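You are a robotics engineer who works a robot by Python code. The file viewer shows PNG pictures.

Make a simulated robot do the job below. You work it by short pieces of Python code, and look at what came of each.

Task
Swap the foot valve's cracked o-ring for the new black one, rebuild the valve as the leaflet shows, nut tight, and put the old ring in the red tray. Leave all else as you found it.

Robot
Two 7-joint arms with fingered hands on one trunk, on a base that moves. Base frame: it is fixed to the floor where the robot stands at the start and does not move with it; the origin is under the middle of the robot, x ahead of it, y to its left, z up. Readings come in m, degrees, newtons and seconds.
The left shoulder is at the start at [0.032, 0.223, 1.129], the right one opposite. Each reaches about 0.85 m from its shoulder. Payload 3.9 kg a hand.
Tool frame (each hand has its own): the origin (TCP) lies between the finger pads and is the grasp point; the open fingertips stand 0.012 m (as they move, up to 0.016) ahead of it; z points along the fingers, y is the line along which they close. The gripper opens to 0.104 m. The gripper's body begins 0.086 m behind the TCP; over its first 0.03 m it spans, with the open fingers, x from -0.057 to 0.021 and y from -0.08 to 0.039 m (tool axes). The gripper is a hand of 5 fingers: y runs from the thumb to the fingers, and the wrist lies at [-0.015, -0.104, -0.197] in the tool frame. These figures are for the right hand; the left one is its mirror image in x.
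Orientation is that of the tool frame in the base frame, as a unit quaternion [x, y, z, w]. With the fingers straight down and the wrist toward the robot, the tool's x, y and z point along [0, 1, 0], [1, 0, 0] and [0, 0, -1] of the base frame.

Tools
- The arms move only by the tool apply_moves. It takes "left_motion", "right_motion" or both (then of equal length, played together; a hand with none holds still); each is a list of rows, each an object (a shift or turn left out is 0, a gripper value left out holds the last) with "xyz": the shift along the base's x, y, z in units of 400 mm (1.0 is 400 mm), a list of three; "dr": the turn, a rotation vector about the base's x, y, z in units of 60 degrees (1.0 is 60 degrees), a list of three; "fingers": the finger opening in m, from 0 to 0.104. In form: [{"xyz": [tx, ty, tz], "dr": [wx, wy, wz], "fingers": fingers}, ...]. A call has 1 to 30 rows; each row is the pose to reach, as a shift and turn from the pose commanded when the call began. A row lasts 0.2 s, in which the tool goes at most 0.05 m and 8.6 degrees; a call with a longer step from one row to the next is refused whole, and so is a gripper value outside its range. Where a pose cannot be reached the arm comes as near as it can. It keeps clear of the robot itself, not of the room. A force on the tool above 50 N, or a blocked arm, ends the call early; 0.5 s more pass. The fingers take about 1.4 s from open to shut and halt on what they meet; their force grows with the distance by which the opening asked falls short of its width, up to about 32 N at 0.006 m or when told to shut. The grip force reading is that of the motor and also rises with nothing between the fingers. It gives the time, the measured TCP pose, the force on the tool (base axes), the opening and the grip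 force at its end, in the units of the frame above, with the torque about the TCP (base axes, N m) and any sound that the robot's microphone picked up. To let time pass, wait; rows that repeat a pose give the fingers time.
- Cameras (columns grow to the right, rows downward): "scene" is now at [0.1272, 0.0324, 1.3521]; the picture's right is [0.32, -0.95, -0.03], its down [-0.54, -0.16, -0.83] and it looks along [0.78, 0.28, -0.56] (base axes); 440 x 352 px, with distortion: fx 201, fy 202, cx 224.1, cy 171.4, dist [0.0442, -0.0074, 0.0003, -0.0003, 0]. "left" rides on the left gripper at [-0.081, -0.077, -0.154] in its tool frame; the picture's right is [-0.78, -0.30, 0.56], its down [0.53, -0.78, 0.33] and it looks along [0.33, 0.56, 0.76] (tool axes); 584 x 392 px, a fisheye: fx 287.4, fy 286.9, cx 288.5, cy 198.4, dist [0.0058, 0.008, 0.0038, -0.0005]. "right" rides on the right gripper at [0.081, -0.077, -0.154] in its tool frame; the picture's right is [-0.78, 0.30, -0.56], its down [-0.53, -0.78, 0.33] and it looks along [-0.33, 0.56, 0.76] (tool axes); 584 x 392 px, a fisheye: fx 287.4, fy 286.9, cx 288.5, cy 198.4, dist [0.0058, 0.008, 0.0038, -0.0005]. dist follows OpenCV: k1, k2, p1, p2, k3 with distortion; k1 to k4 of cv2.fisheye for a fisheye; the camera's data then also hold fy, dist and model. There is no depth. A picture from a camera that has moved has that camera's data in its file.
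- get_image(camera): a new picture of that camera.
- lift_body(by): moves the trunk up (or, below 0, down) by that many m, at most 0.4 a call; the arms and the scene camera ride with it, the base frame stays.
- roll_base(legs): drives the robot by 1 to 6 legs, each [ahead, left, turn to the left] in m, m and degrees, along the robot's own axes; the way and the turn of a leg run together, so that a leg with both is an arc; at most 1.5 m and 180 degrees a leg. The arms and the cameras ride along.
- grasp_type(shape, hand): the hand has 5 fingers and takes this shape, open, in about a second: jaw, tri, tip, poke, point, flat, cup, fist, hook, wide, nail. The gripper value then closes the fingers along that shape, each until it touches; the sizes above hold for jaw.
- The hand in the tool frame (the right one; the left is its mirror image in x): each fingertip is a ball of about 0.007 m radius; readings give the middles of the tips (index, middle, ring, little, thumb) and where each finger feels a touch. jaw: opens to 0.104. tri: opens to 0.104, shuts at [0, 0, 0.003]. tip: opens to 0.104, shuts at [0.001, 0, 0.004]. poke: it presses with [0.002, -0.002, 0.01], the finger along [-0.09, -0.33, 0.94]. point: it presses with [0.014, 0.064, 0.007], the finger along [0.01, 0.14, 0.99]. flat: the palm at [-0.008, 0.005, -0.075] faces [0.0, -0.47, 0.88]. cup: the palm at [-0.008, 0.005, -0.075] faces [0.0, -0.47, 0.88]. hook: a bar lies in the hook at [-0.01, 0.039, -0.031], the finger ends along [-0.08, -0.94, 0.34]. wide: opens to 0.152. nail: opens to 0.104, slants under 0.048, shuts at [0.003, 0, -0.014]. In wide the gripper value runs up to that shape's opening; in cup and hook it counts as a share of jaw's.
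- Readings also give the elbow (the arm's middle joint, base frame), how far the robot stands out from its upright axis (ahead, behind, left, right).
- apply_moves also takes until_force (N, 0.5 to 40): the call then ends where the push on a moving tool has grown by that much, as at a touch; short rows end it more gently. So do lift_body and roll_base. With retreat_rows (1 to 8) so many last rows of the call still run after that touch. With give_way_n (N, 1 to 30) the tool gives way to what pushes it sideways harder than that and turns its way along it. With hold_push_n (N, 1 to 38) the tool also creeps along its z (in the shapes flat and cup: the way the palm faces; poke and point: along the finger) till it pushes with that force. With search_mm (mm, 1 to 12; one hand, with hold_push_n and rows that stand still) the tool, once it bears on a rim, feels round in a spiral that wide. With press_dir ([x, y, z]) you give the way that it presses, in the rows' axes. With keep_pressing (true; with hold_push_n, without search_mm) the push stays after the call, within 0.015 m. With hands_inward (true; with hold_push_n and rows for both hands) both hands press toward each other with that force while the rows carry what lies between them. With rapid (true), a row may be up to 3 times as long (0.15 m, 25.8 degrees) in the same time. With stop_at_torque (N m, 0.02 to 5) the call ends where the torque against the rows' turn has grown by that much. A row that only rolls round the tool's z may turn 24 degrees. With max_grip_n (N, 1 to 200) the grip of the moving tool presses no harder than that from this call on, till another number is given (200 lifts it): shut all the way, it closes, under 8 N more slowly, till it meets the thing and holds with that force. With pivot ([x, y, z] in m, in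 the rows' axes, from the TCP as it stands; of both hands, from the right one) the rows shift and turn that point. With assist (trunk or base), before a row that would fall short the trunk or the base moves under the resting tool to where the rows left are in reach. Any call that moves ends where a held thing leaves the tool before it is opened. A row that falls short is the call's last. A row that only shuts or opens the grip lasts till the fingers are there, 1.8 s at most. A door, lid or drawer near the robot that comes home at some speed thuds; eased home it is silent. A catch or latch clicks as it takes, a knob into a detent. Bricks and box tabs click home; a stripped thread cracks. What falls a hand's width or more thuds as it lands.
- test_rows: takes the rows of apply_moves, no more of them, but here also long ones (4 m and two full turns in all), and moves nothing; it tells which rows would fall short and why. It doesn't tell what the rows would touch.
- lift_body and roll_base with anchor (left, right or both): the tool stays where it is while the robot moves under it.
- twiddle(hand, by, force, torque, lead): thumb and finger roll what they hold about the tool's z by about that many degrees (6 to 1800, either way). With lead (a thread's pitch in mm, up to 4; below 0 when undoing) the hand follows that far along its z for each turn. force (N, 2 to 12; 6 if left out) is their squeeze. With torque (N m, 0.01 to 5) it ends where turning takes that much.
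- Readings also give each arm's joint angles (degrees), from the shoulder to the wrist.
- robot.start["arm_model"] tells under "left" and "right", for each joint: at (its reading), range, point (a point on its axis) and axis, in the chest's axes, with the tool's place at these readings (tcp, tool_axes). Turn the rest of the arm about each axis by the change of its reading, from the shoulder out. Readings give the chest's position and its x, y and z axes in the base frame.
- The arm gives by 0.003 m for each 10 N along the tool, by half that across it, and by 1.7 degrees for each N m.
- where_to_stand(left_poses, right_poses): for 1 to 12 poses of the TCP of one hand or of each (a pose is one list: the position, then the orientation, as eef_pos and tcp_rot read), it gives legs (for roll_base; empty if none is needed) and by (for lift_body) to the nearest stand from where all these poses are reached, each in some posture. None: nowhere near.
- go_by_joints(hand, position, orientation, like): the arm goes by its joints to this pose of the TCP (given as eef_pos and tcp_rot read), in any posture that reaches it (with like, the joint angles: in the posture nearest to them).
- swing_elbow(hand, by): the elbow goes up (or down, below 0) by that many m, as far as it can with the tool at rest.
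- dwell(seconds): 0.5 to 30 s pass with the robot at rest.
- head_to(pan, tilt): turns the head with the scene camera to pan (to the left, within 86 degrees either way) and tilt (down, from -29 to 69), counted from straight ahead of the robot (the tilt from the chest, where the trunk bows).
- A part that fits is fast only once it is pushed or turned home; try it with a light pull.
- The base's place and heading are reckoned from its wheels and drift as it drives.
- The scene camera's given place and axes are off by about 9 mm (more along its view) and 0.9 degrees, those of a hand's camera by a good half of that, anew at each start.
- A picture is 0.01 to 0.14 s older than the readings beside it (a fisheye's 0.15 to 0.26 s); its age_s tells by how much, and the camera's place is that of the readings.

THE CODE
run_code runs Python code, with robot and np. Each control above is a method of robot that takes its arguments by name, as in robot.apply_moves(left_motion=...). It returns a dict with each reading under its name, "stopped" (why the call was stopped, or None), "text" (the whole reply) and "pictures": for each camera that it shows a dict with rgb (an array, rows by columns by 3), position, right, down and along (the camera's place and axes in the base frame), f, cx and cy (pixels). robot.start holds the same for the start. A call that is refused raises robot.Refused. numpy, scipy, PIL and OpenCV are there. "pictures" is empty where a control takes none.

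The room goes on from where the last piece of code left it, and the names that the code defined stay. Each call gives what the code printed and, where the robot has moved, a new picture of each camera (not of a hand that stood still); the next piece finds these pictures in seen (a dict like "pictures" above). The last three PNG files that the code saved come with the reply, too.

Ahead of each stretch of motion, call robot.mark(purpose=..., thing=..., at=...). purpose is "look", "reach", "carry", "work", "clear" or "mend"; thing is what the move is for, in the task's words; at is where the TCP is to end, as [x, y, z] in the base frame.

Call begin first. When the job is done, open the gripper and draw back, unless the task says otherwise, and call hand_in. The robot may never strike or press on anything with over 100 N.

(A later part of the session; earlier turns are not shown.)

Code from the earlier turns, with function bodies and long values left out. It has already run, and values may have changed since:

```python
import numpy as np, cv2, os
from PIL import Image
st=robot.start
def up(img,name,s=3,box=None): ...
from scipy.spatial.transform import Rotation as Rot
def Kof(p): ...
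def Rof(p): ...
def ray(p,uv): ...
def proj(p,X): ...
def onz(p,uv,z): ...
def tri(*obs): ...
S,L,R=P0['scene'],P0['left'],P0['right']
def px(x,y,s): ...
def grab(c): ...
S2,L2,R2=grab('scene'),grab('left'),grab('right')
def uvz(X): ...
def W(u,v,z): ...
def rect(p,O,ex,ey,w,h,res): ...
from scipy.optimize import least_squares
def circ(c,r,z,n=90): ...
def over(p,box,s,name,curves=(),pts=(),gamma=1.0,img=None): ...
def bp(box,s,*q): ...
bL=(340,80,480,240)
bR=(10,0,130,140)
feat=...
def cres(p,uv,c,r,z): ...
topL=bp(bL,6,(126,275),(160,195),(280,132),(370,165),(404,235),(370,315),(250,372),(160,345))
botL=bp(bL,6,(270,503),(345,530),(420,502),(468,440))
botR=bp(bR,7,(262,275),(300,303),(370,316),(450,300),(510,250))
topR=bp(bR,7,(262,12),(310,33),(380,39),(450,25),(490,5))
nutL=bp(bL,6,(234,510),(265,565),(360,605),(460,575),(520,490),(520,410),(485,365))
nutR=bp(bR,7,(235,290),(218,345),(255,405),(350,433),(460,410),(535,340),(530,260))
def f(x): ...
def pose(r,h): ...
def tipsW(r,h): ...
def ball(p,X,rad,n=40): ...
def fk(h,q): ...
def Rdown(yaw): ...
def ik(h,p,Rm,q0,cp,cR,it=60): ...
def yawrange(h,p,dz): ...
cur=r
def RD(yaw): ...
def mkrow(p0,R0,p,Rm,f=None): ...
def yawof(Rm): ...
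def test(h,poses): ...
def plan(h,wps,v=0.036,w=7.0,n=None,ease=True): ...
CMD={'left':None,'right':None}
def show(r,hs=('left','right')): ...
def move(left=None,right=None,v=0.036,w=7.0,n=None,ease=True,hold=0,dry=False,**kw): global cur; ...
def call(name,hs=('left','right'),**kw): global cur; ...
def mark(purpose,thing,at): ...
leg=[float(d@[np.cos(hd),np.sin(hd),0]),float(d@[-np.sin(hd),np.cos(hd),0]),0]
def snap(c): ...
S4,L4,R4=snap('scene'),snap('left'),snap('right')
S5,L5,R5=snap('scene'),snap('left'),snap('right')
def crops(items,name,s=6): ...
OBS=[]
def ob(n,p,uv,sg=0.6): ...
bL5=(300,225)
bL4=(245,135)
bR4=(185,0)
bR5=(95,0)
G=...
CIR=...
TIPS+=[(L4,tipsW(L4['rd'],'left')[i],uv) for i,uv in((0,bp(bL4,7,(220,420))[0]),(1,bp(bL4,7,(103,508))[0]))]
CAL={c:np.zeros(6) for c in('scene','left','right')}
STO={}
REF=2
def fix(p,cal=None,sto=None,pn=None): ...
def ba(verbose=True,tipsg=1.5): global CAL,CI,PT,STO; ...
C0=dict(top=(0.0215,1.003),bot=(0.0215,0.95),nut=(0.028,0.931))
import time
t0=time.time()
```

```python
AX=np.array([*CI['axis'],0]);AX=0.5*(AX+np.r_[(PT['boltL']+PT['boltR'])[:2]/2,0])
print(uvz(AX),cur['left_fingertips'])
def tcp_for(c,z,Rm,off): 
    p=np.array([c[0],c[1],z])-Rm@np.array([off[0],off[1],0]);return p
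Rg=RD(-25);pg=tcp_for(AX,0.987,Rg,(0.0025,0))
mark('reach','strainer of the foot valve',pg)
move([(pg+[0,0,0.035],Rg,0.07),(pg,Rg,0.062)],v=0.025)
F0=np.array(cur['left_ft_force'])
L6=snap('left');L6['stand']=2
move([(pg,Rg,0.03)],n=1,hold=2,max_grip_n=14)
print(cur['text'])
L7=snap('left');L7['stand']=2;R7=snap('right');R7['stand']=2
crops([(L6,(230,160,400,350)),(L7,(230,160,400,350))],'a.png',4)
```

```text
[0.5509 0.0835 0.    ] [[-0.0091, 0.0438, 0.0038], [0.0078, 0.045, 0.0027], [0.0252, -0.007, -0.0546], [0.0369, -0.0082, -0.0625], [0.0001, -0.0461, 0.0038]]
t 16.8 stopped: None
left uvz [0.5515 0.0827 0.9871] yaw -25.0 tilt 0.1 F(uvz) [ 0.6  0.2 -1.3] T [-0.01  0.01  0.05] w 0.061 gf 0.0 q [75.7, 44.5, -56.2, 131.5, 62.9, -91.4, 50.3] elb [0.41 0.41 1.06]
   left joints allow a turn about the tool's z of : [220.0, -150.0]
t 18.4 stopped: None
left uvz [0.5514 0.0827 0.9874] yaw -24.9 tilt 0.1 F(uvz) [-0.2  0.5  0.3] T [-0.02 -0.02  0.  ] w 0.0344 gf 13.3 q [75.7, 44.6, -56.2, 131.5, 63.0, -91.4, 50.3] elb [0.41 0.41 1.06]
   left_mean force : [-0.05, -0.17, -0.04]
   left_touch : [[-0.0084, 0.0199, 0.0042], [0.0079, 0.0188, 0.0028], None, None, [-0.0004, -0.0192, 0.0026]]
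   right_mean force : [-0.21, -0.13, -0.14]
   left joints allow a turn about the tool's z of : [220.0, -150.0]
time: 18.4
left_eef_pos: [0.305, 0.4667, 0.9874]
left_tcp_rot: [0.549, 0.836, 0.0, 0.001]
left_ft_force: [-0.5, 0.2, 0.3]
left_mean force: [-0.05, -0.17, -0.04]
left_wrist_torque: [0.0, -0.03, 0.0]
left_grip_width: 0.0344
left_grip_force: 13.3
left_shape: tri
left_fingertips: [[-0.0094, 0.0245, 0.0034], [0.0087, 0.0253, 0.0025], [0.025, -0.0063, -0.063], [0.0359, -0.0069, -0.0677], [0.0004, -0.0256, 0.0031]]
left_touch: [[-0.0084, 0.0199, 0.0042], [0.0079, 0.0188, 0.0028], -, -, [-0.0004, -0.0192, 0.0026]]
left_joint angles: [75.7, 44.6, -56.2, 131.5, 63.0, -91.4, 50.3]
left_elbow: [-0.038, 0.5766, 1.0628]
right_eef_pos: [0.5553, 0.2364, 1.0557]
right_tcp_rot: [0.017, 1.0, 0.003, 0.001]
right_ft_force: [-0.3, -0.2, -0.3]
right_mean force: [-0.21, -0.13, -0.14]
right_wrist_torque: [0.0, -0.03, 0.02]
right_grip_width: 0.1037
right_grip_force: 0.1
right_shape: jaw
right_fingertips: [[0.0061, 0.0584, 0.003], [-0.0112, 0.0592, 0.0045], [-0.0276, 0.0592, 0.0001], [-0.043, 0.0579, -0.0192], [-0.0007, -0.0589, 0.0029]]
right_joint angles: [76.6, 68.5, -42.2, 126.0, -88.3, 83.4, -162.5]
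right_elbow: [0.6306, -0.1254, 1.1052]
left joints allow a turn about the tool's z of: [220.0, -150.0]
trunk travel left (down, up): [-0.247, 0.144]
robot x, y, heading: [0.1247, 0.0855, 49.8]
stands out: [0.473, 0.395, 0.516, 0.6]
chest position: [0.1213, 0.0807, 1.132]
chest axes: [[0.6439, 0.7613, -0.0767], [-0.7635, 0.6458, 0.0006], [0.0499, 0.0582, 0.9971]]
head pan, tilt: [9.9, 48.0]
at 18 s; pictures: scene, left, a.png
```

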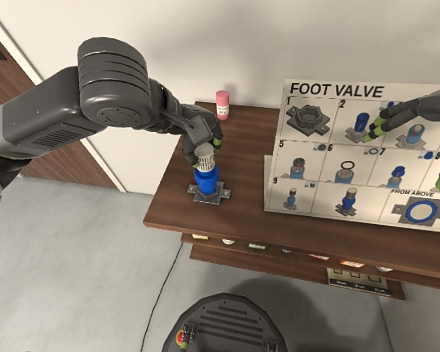

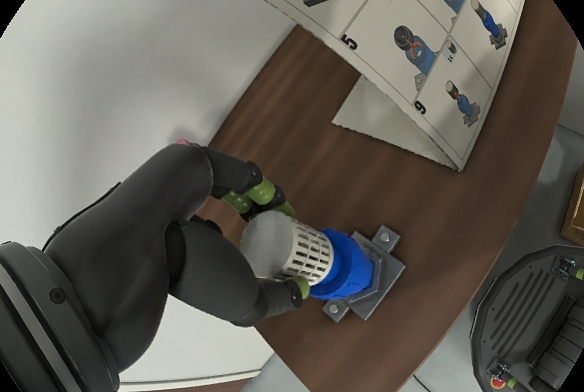

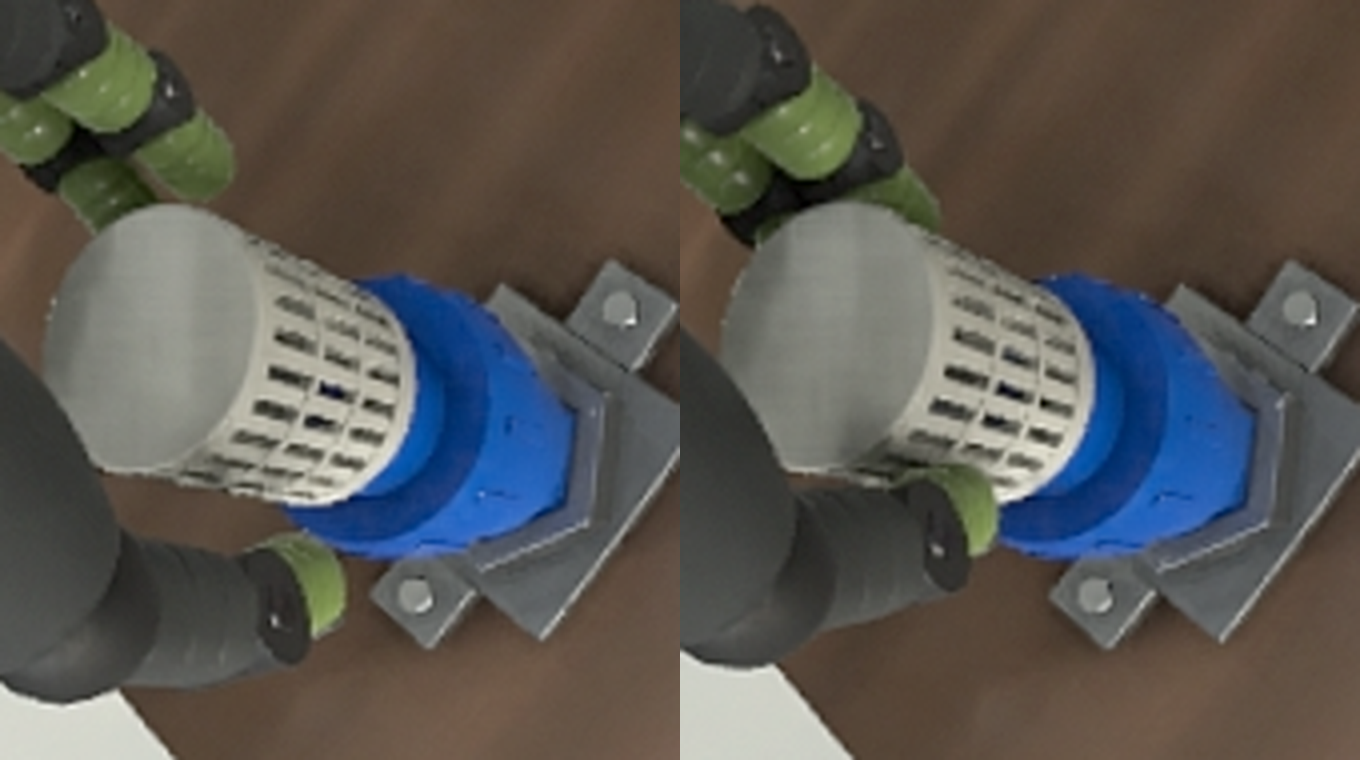

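```python
mark('work','strainer of the foot valve',pg+[0,0,0.012])
move([(pg+[0,0,0.012],Rg)],n=4,ease=False,hold=2,until_force=10)
L8=snap('left');L8['stand']=2;R8=snap('right');R8['stand']=2
crops([(L7,(230,160,420,350)),(L8,(230,160,420,350))],'a.png',4)
crops([(R7,(95,0,190,110)),(R8,(95,0,190,110))],'b.png',7)
```

```text
t 19.8 stopped: None
left uvz [0.5504 0.0839 0.9993] yaw -25.0 tilt 0.1 F(uvz) [ 0.3 -0.1 -2. ] T [-0.    0.05  0.03] w 0.034 gf 14.2 q [77.2, 44.1, -55.2, 131.1, 64.8, -92.6, 50.4] elb [0.41 0.41 1.07]
   left_mean force : [-0.11, 0.25, -1.64]
   left_touch : [[-0.0077, 0.0201, 0.0037], [0.0063, 0.0192, 0.0027], None, None, [0.0006, -0.0194, 0.0028]]
   right_mean force : [0.08, 0.07, -0.03]
   left joints allow a turn about the tool's z of : [220.0, -150.0]
at 20 s; pictures: scene, left, a.png, b.png
```

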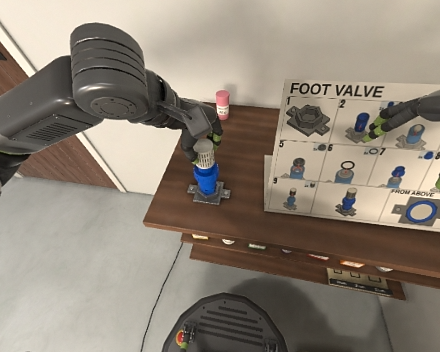

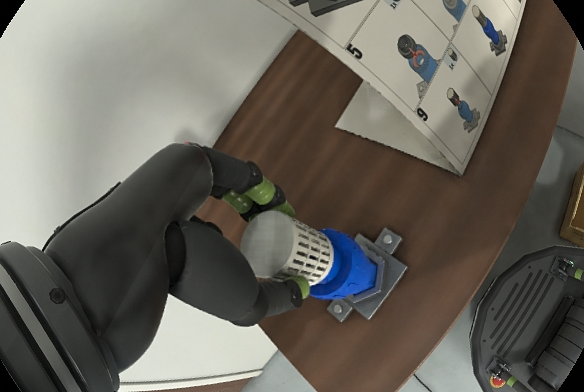

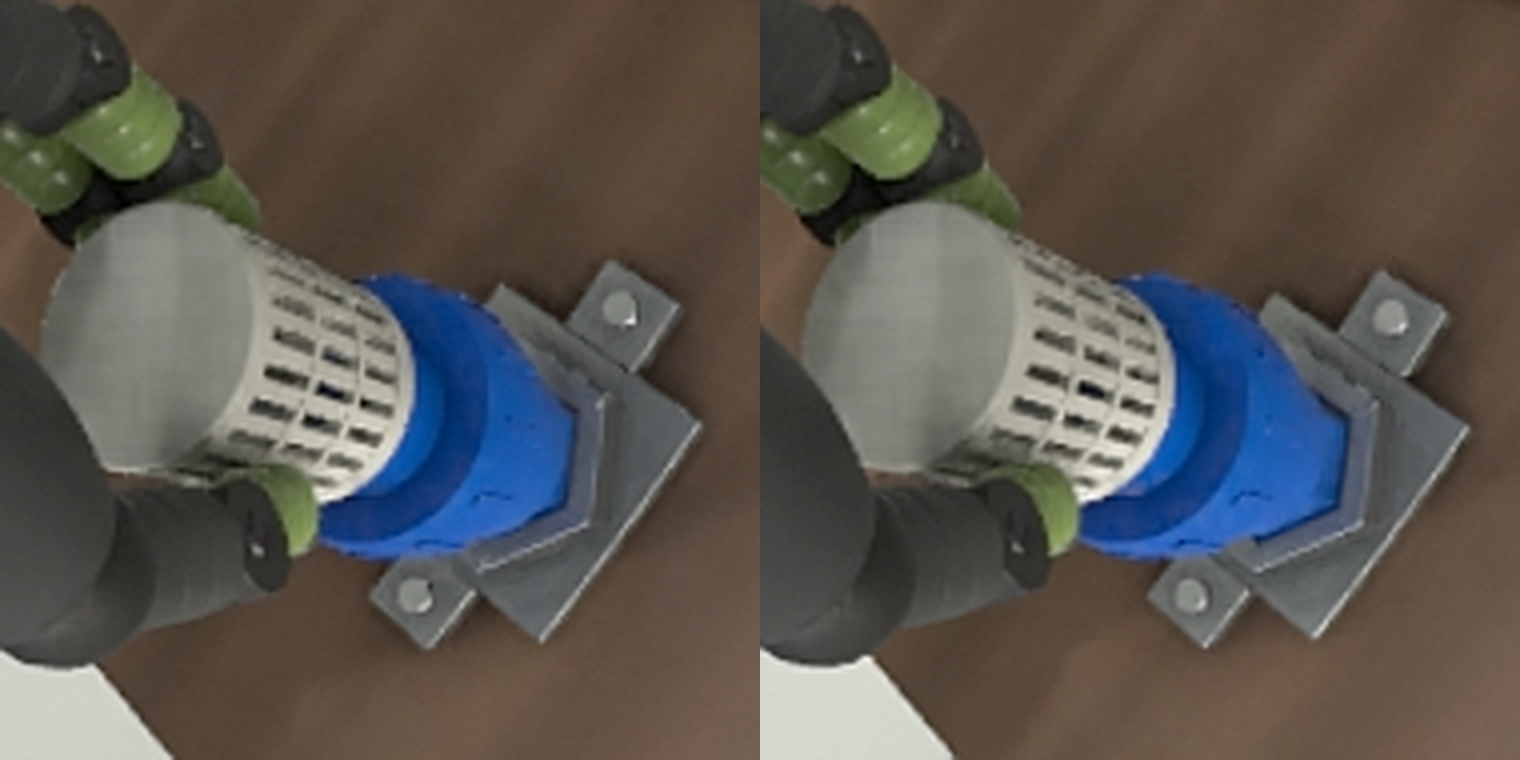

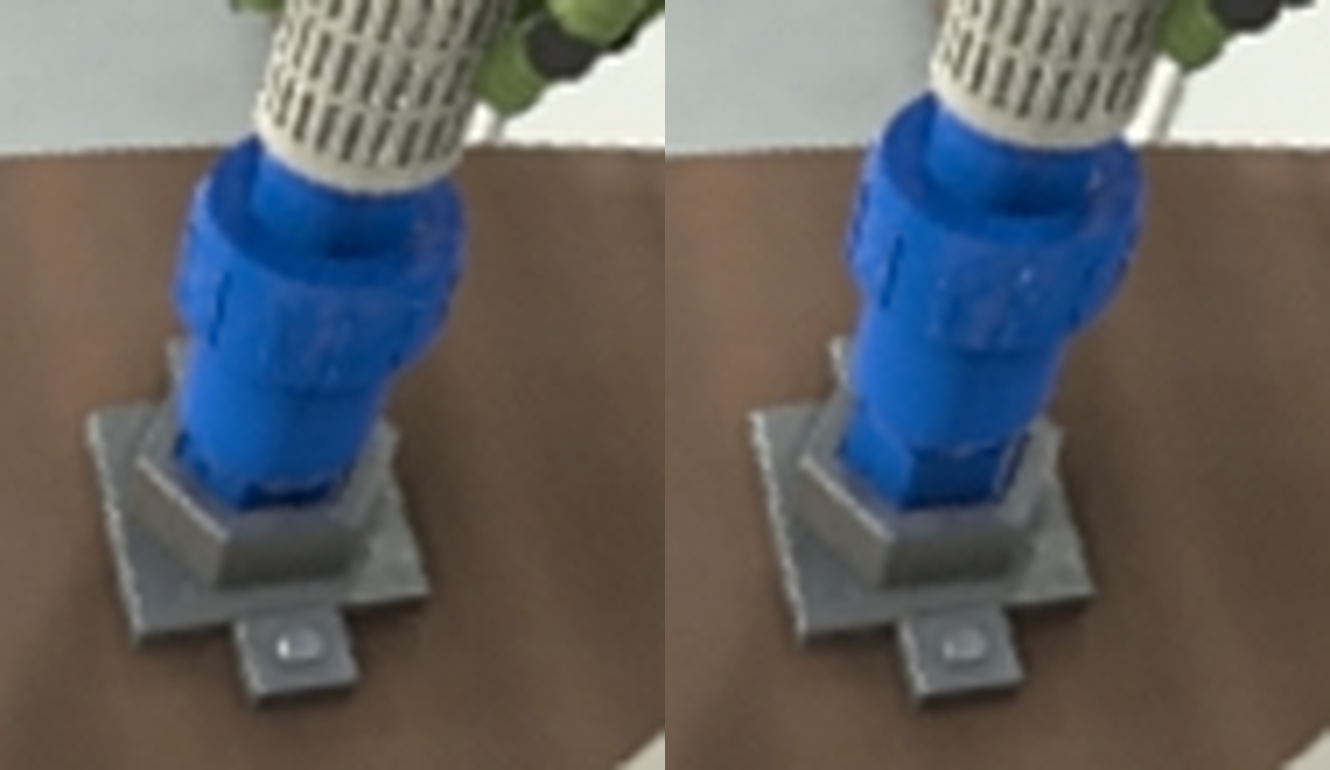

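```python
mark('work','strainer of the foot valve',pg)
move([(pg+[0,0,0.0],Rg)],n=4,ease=False,hold=2,until_force=4)
pg1=pg.copy() if CMD['left'] is not None else pose(cur,'left')[0]
move([(pg1,RD(-25+20))],n=5,ease=False,hold=3,stop_at_torque=0.35)
L9=snap('left');L9['stand']=2;R9=snap('right');R9['stand']=2
crops([(L7,(230,160,420,350)),(L9,(230,160,420,350))],'a.png',4)
crops([(R7,(95,0,190,110)),(R9,(95,0,190,110))],'b.png',7)
```

```text
t 21.2 stopped: None
left uvz [0.5501 0.0842 0.9877] yaw -25.0 tilt 0.2 F(uvz) [ 0.3 -0.9 -0.4] T [ 0.02 -0.01  0.01] w 0.0349 gf 13.8 q [75.6, 44.5, -56.0, 131.7, 62.9, -91.6, 50.4] elb [0.41 0.41 1.06]
   left_mean force : [-0.48, -0.05, -0.48]
   left_touch : [[-0.0069, 0.0215, 0.0041], [0.0067, 0.0191, 0.002], None, None, [-0.0005, -0.0196, 0.0026]]
   right_mean force : [-0.05, 0.03, -0.18]
   left joints allow a turn about the tool's z of : [220.0, -150.0]
t 23.3 stopped: None
left uvz [0.5499 0.0842 0.9876] yaw -5.2 tilt 0.2 F(uvz) [ 0.7  1.6 -1.4] T [-0.03 -0.03 -0.08] w 0.0355 gf 13.9 q [79.4, 39.0, -60.7, 133.0, 56.5, -104.7, 72.8] elb [0.43 0.39 1.07]
   left_mean force : [-0.32, 1.6, -0.83]
   left_touch : [[-0.0065, 0.0202, 0.004], [0.0066, 0.0186, 0.0026], None, None, [-0.0016, -0.0199, 0.0031]]
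   right_mean force : [0.13, -0.18, 0.25]
   left joints allow a turn about the tool's z of : [240.0, -130.0]
at 23 s; pictures: scene, left, a.png, b.png
```

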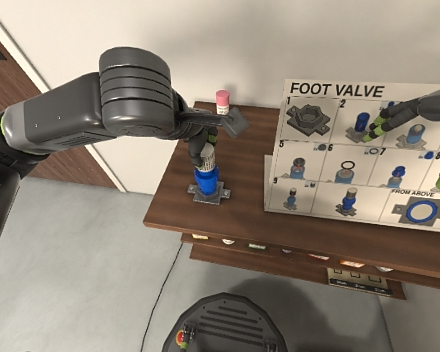

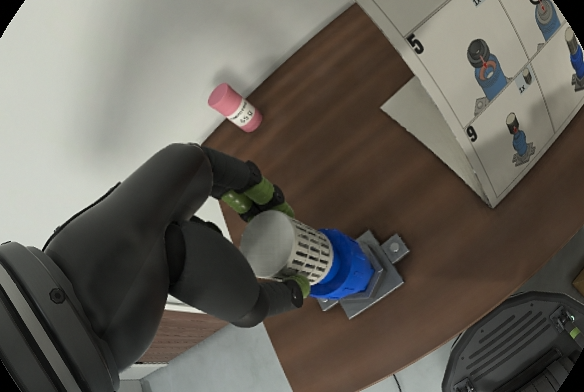

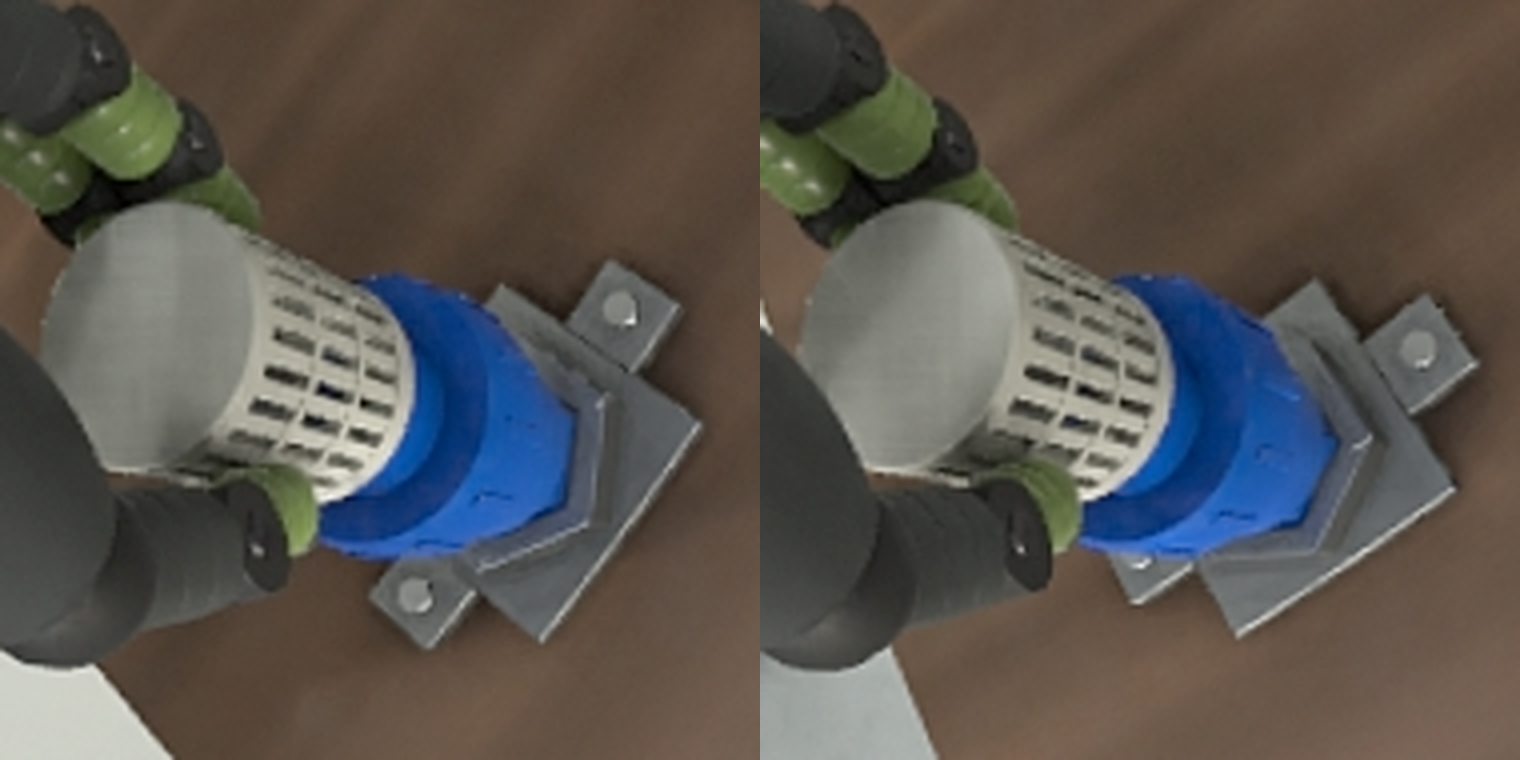

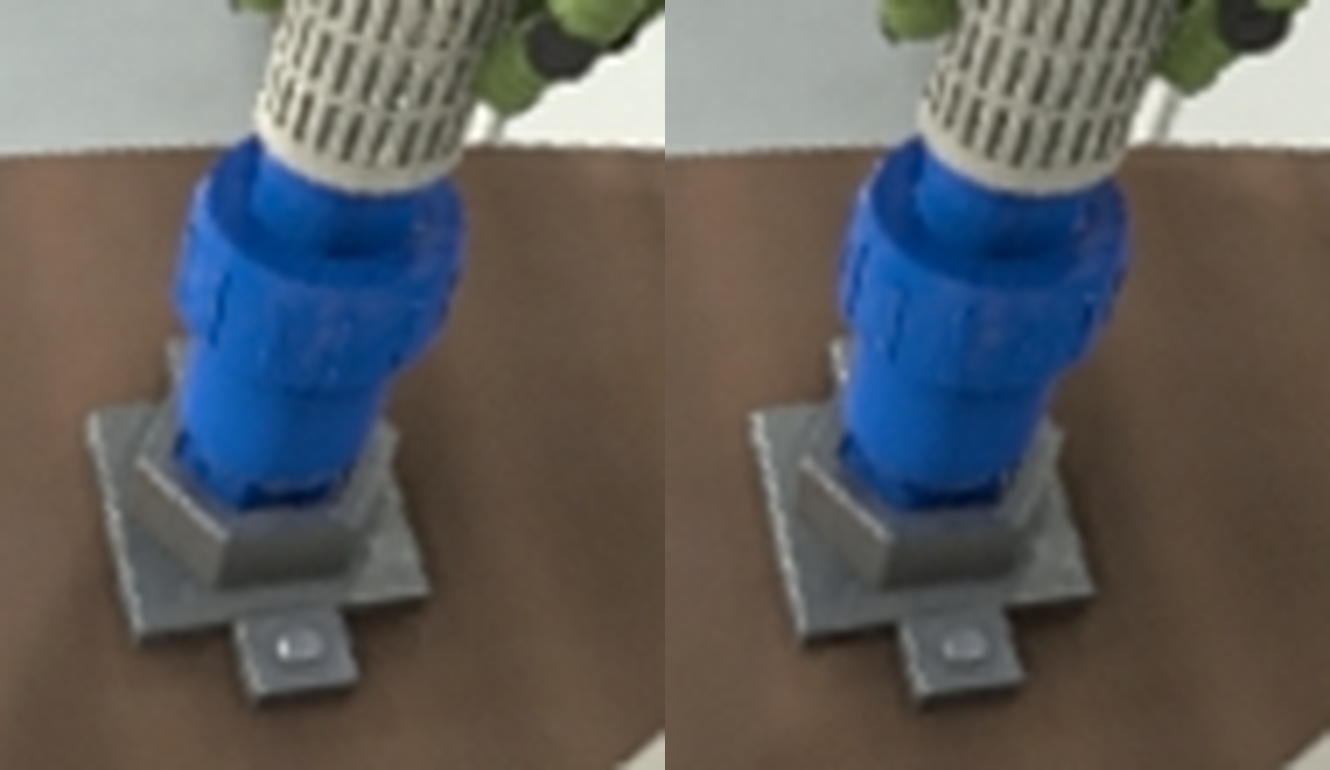

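```python
pn=pg1+W(0.0003,0.0008,0.003)
mark('work','strainer of the foot valve',pn)
move([(pn,RD(45))],n=8,ease=False,dry=True)
move([(pn,RD(45))],n=8,ease=False,hold=3,stop_at_torque=0.35)
L10=snap('left');L10['stand']=2;R10=snap('right');R10['stand']=2
crops([(L7,(230,160,420,350)),(L10,(230,160,420,350))],'a.png',4)
crops([(R9,(95,0,190,110)),(R10,(95,0,190,110))],'b.png',7)
```

```text
8 rows; every row is in reach
left fingertips at the last pose, as now bent (base frame): [[0.312, 0.492, 0.986], [0.294, 0.49, 0.987], [0.28, 0.461, 1.055], [0.268, 0.458, 1.06], [0.307, 0.441, 0.987]]
t 26.0 stopped: None
left uvz [0.5519 0.083  0.9902] yaw 45.3 tilt 0.0 F(uvz) [ 0.1 -0.9 -0.1] T [ 0.02 -0.02 -0.02] w 0.0347 gf 13.8 q [107.4, 26.1, -91.1, 121.9, 76.4, -115.2, 133.9] elb [0.47 0.32 1.2 ]
   left_mean force : [-0.17, -0.06, -0.43]
   left_touch : [[-0.008, 0.0204, 0.0043], [0.0077, 0.0177, 0.0033], None, None, [-0.0028, -0.0196, 0.0032]]
   right_mean force : [-0.44, -0.43, -0.06]
   left joints allow a turn about the tool's z of : [290.0, -80.0]
   heard : pop
at 26 s; pictures: scene, left, a.png, b.png
```

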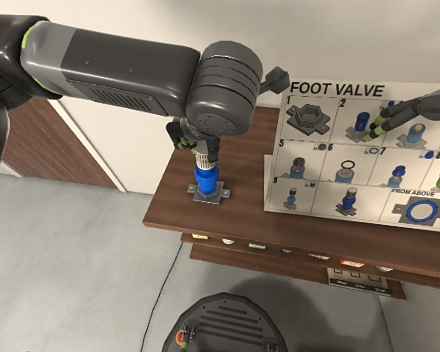

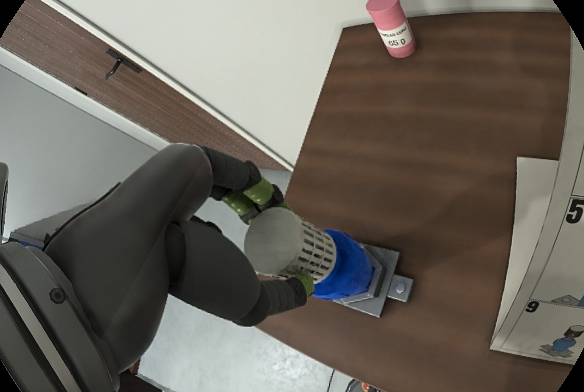

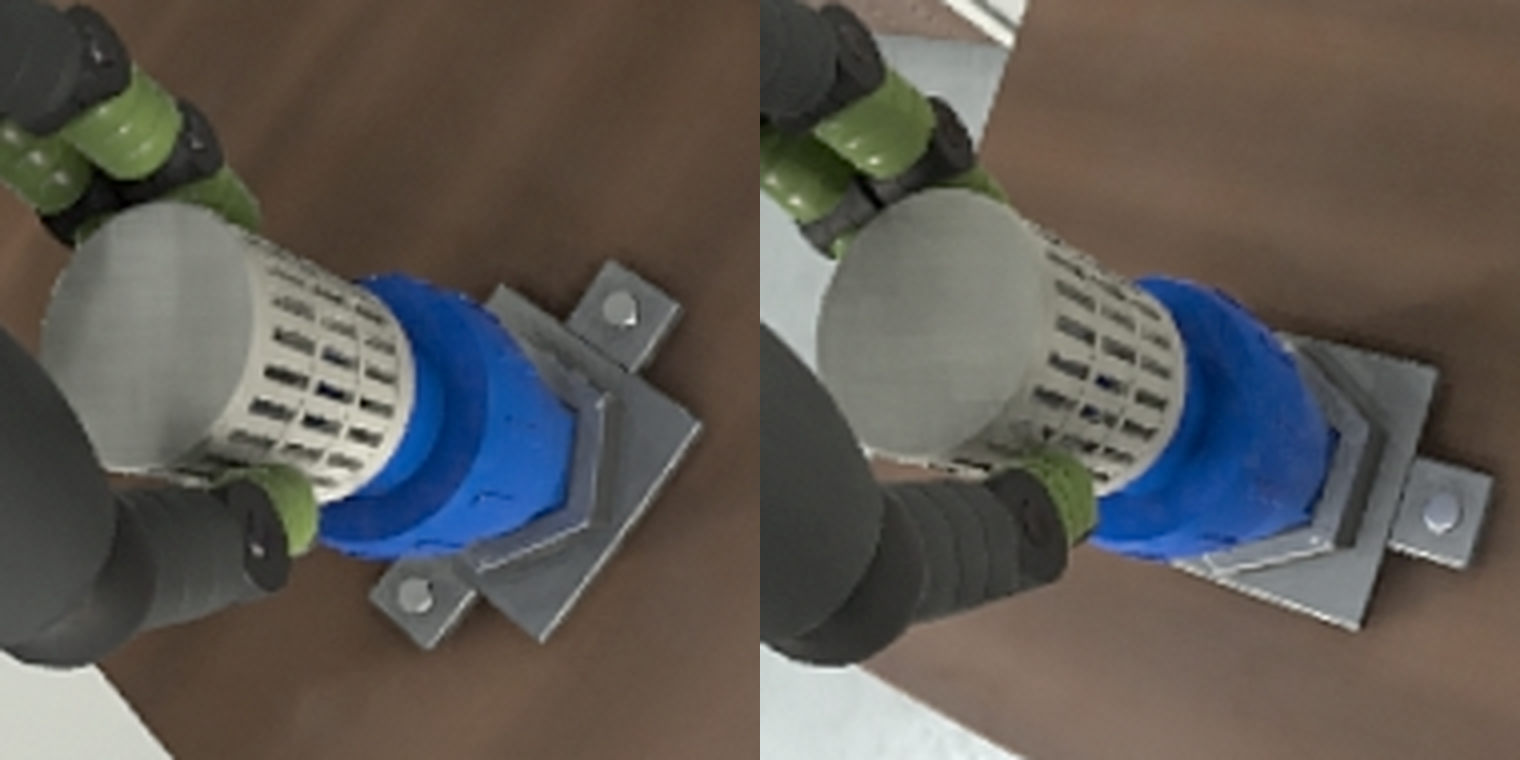

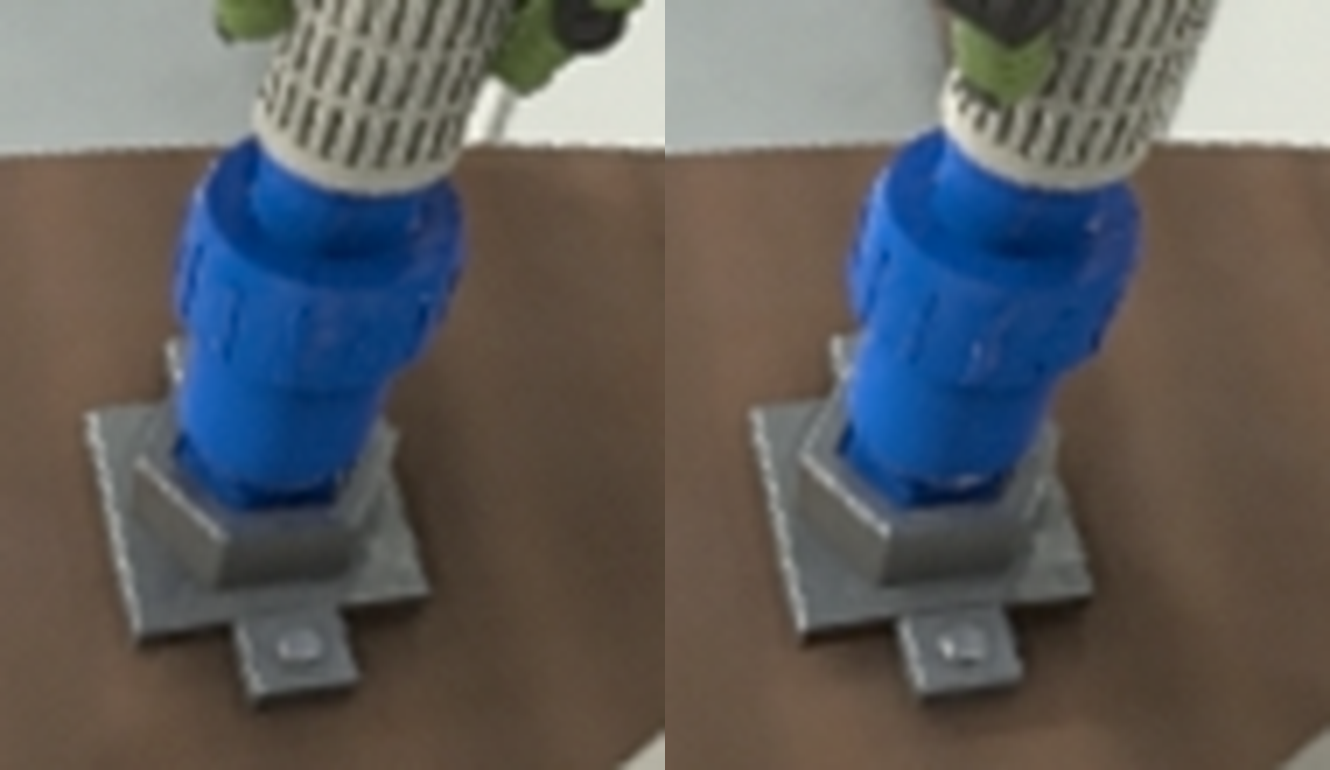

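```python
mark('carry','strainer of the foot valve',pn+[0,0,0.014])
move([(pn+[0,0,0.014],RD(45))],n=3,ease=False,hold=2,until_force=6)
L11=snap('left');L11['stand']=2;R11=snap('right');R11['stand']=2
crops([(L10,(230,160,420,350)),(L11,(230,160,420,350))],'a.png',4)
crops([(R10,(95,0,190,110)),(R11,(95,0,190,110))],'b.png',7)
```

```text
t 27.4 stopped: None
left uvz [0.5514 0.0829 1.0041] yaw 45.3 tilt 0.1 F(uvz) [ 0.6  0.5 -0.2] T [-0.02  0.04 -0.01] w 0.0355 gf 10.3 q [112.5, 26.1, -94.0, 121.4, 80.0, -112.0, 133.8] elb [0.46 0.32 1.22]
   left_mean force : [0.25, -0.24, 0.21]
   left_touch : [[-0.0081, 0.0212, 0.0044], [0.007, 0.0188, 0.0024], None, None, [0.0, -0.0196, 0.0033]]
   right_mean force : [0.32, 0.3, 0.31]
   left joints allow a turn about the tool's z of : [290.0, -80.0]
at 27 s; pictures: scene, left, a.png, b.png
```

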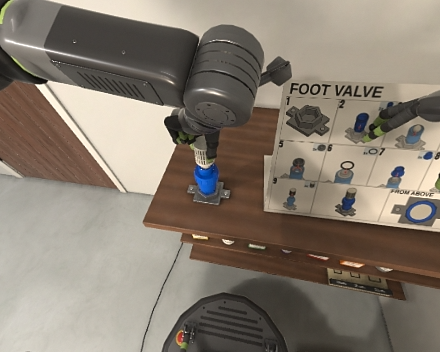

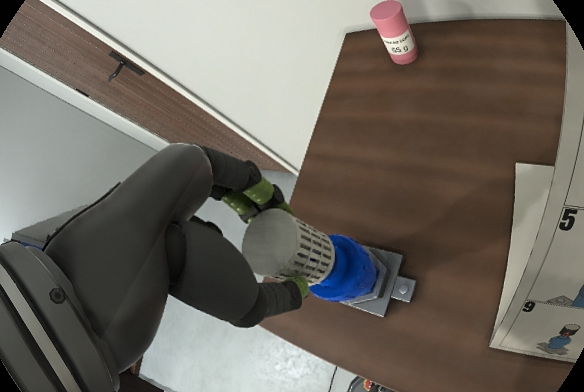

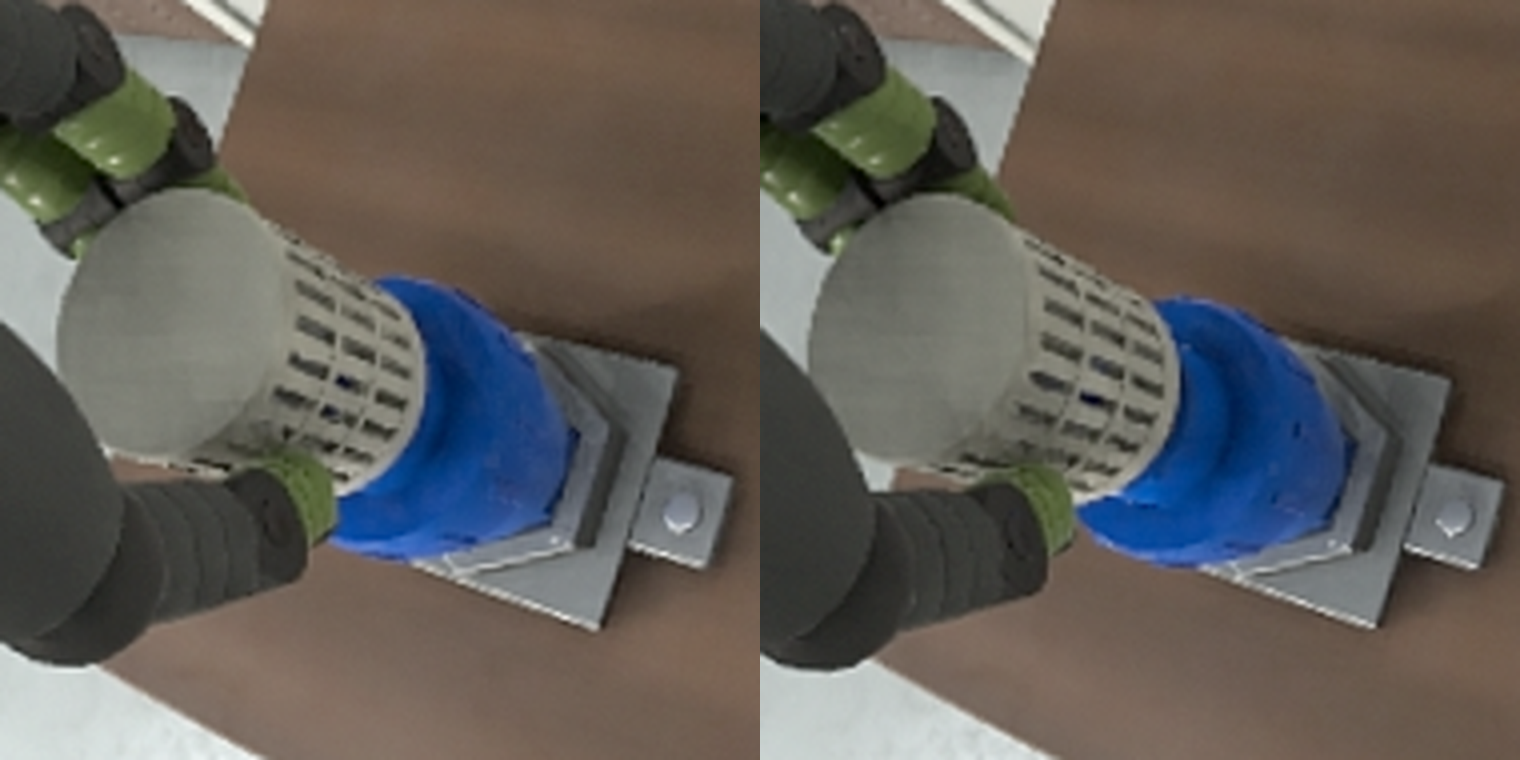

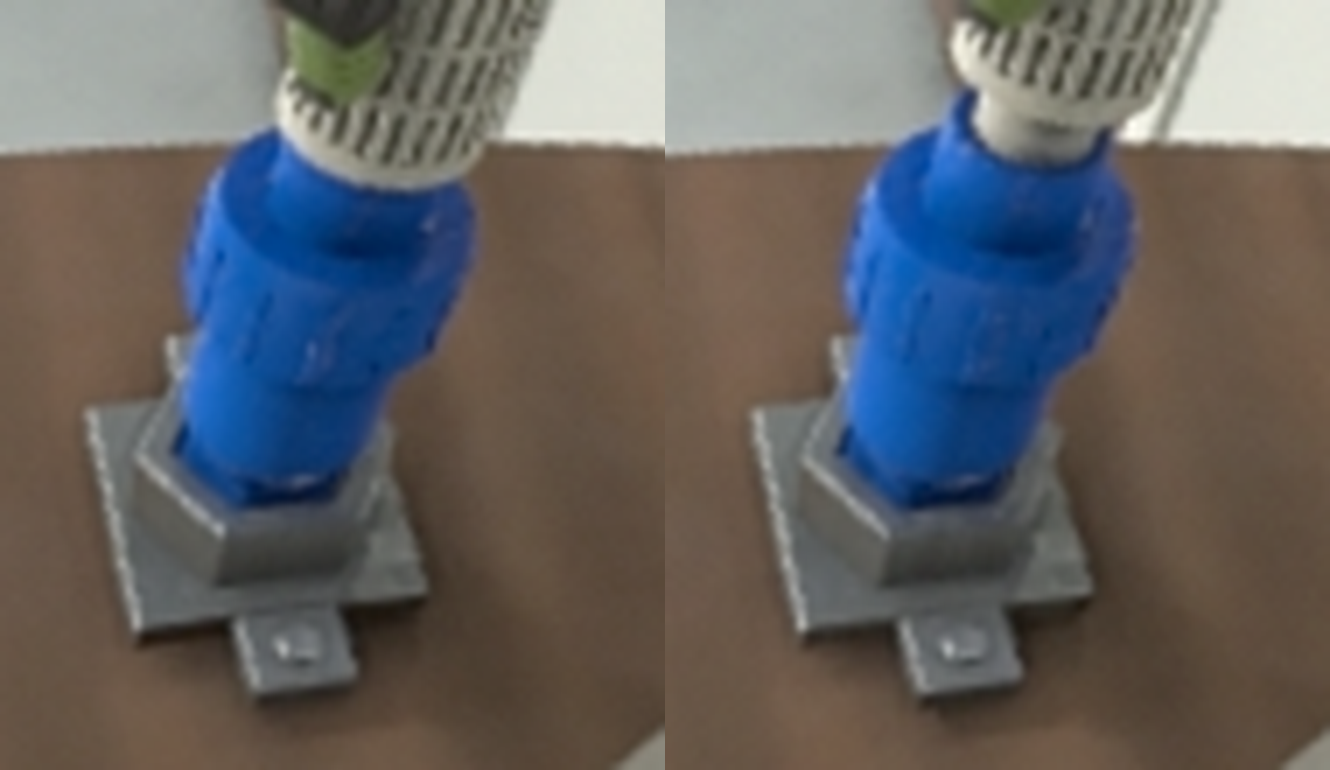

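```python
print(uvz(onz(fix(S5),px(668,352,3),0.834)),uvz(onz(fix(L10),(402,47),0.834)))
SP_STR=W(0.745,0.075,0);YS=-45
wp=[(pn+[0,0,0.042],RD(42)),(W(0.60,0.082,1.035),RD(15)),(W(0.70,0.077,1.0),RD(-25)),(SP_STR+[0,0,0.945],RD(YS)),(SP_STR+[0,0,0.915],RD(YS))]
move(wp,dry=True)
mark('carry','strainer of the foot valve',SP_STR+[0,0,0.89])
move(wp,v=0.03)
L12=snap('left');L12['stand']=2;R12=snap('right');R12['stand']=2;S12=snap('scene');S12['stand']=2
up(L12['rgb'],'a.png',2.5);up(R12['rgb'],'b.png',2.5);up(S12['rgb'],'c.png',3)
```

```text
[0.88   0.1122 0.834 ] [0.8868 0.1135 0.834 ]
17 rows; every row is in reach
left fingertips at the last pose, as now bent (base frame): [[0.465, 0.599, 0.911], [0.462, 0.617, 0.912], [0.434, 0.632, 0.98], [0.431, 0.644, 0.986], [0.414, 0.606, 0.912]]
t 31.3 stopped: None
left uvz [0.746  0.077  0.9164] yaw -44.9 tilt 0.3 F(uvz) [-0.9 -0.2  0.2] T [-0.01  0.    0.01] w 0.0347 gf 10.1 q [94.8, 34.0, -93.0, 80.8, 90.3, -50.0, 0.7] elb [0.45 0.36 1.13]
   left_touch : [[-0.008, 0.0205, 0.004], [0.0062, 0.0179, 0.0029], None, None, [-0.0006, -0.0209, 0.0027]]
   left joints allow a turn about the tool's z of : [70.0, -150.0]
at 31 s; pictures: scene, left, a.png, b.png, c.png
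```

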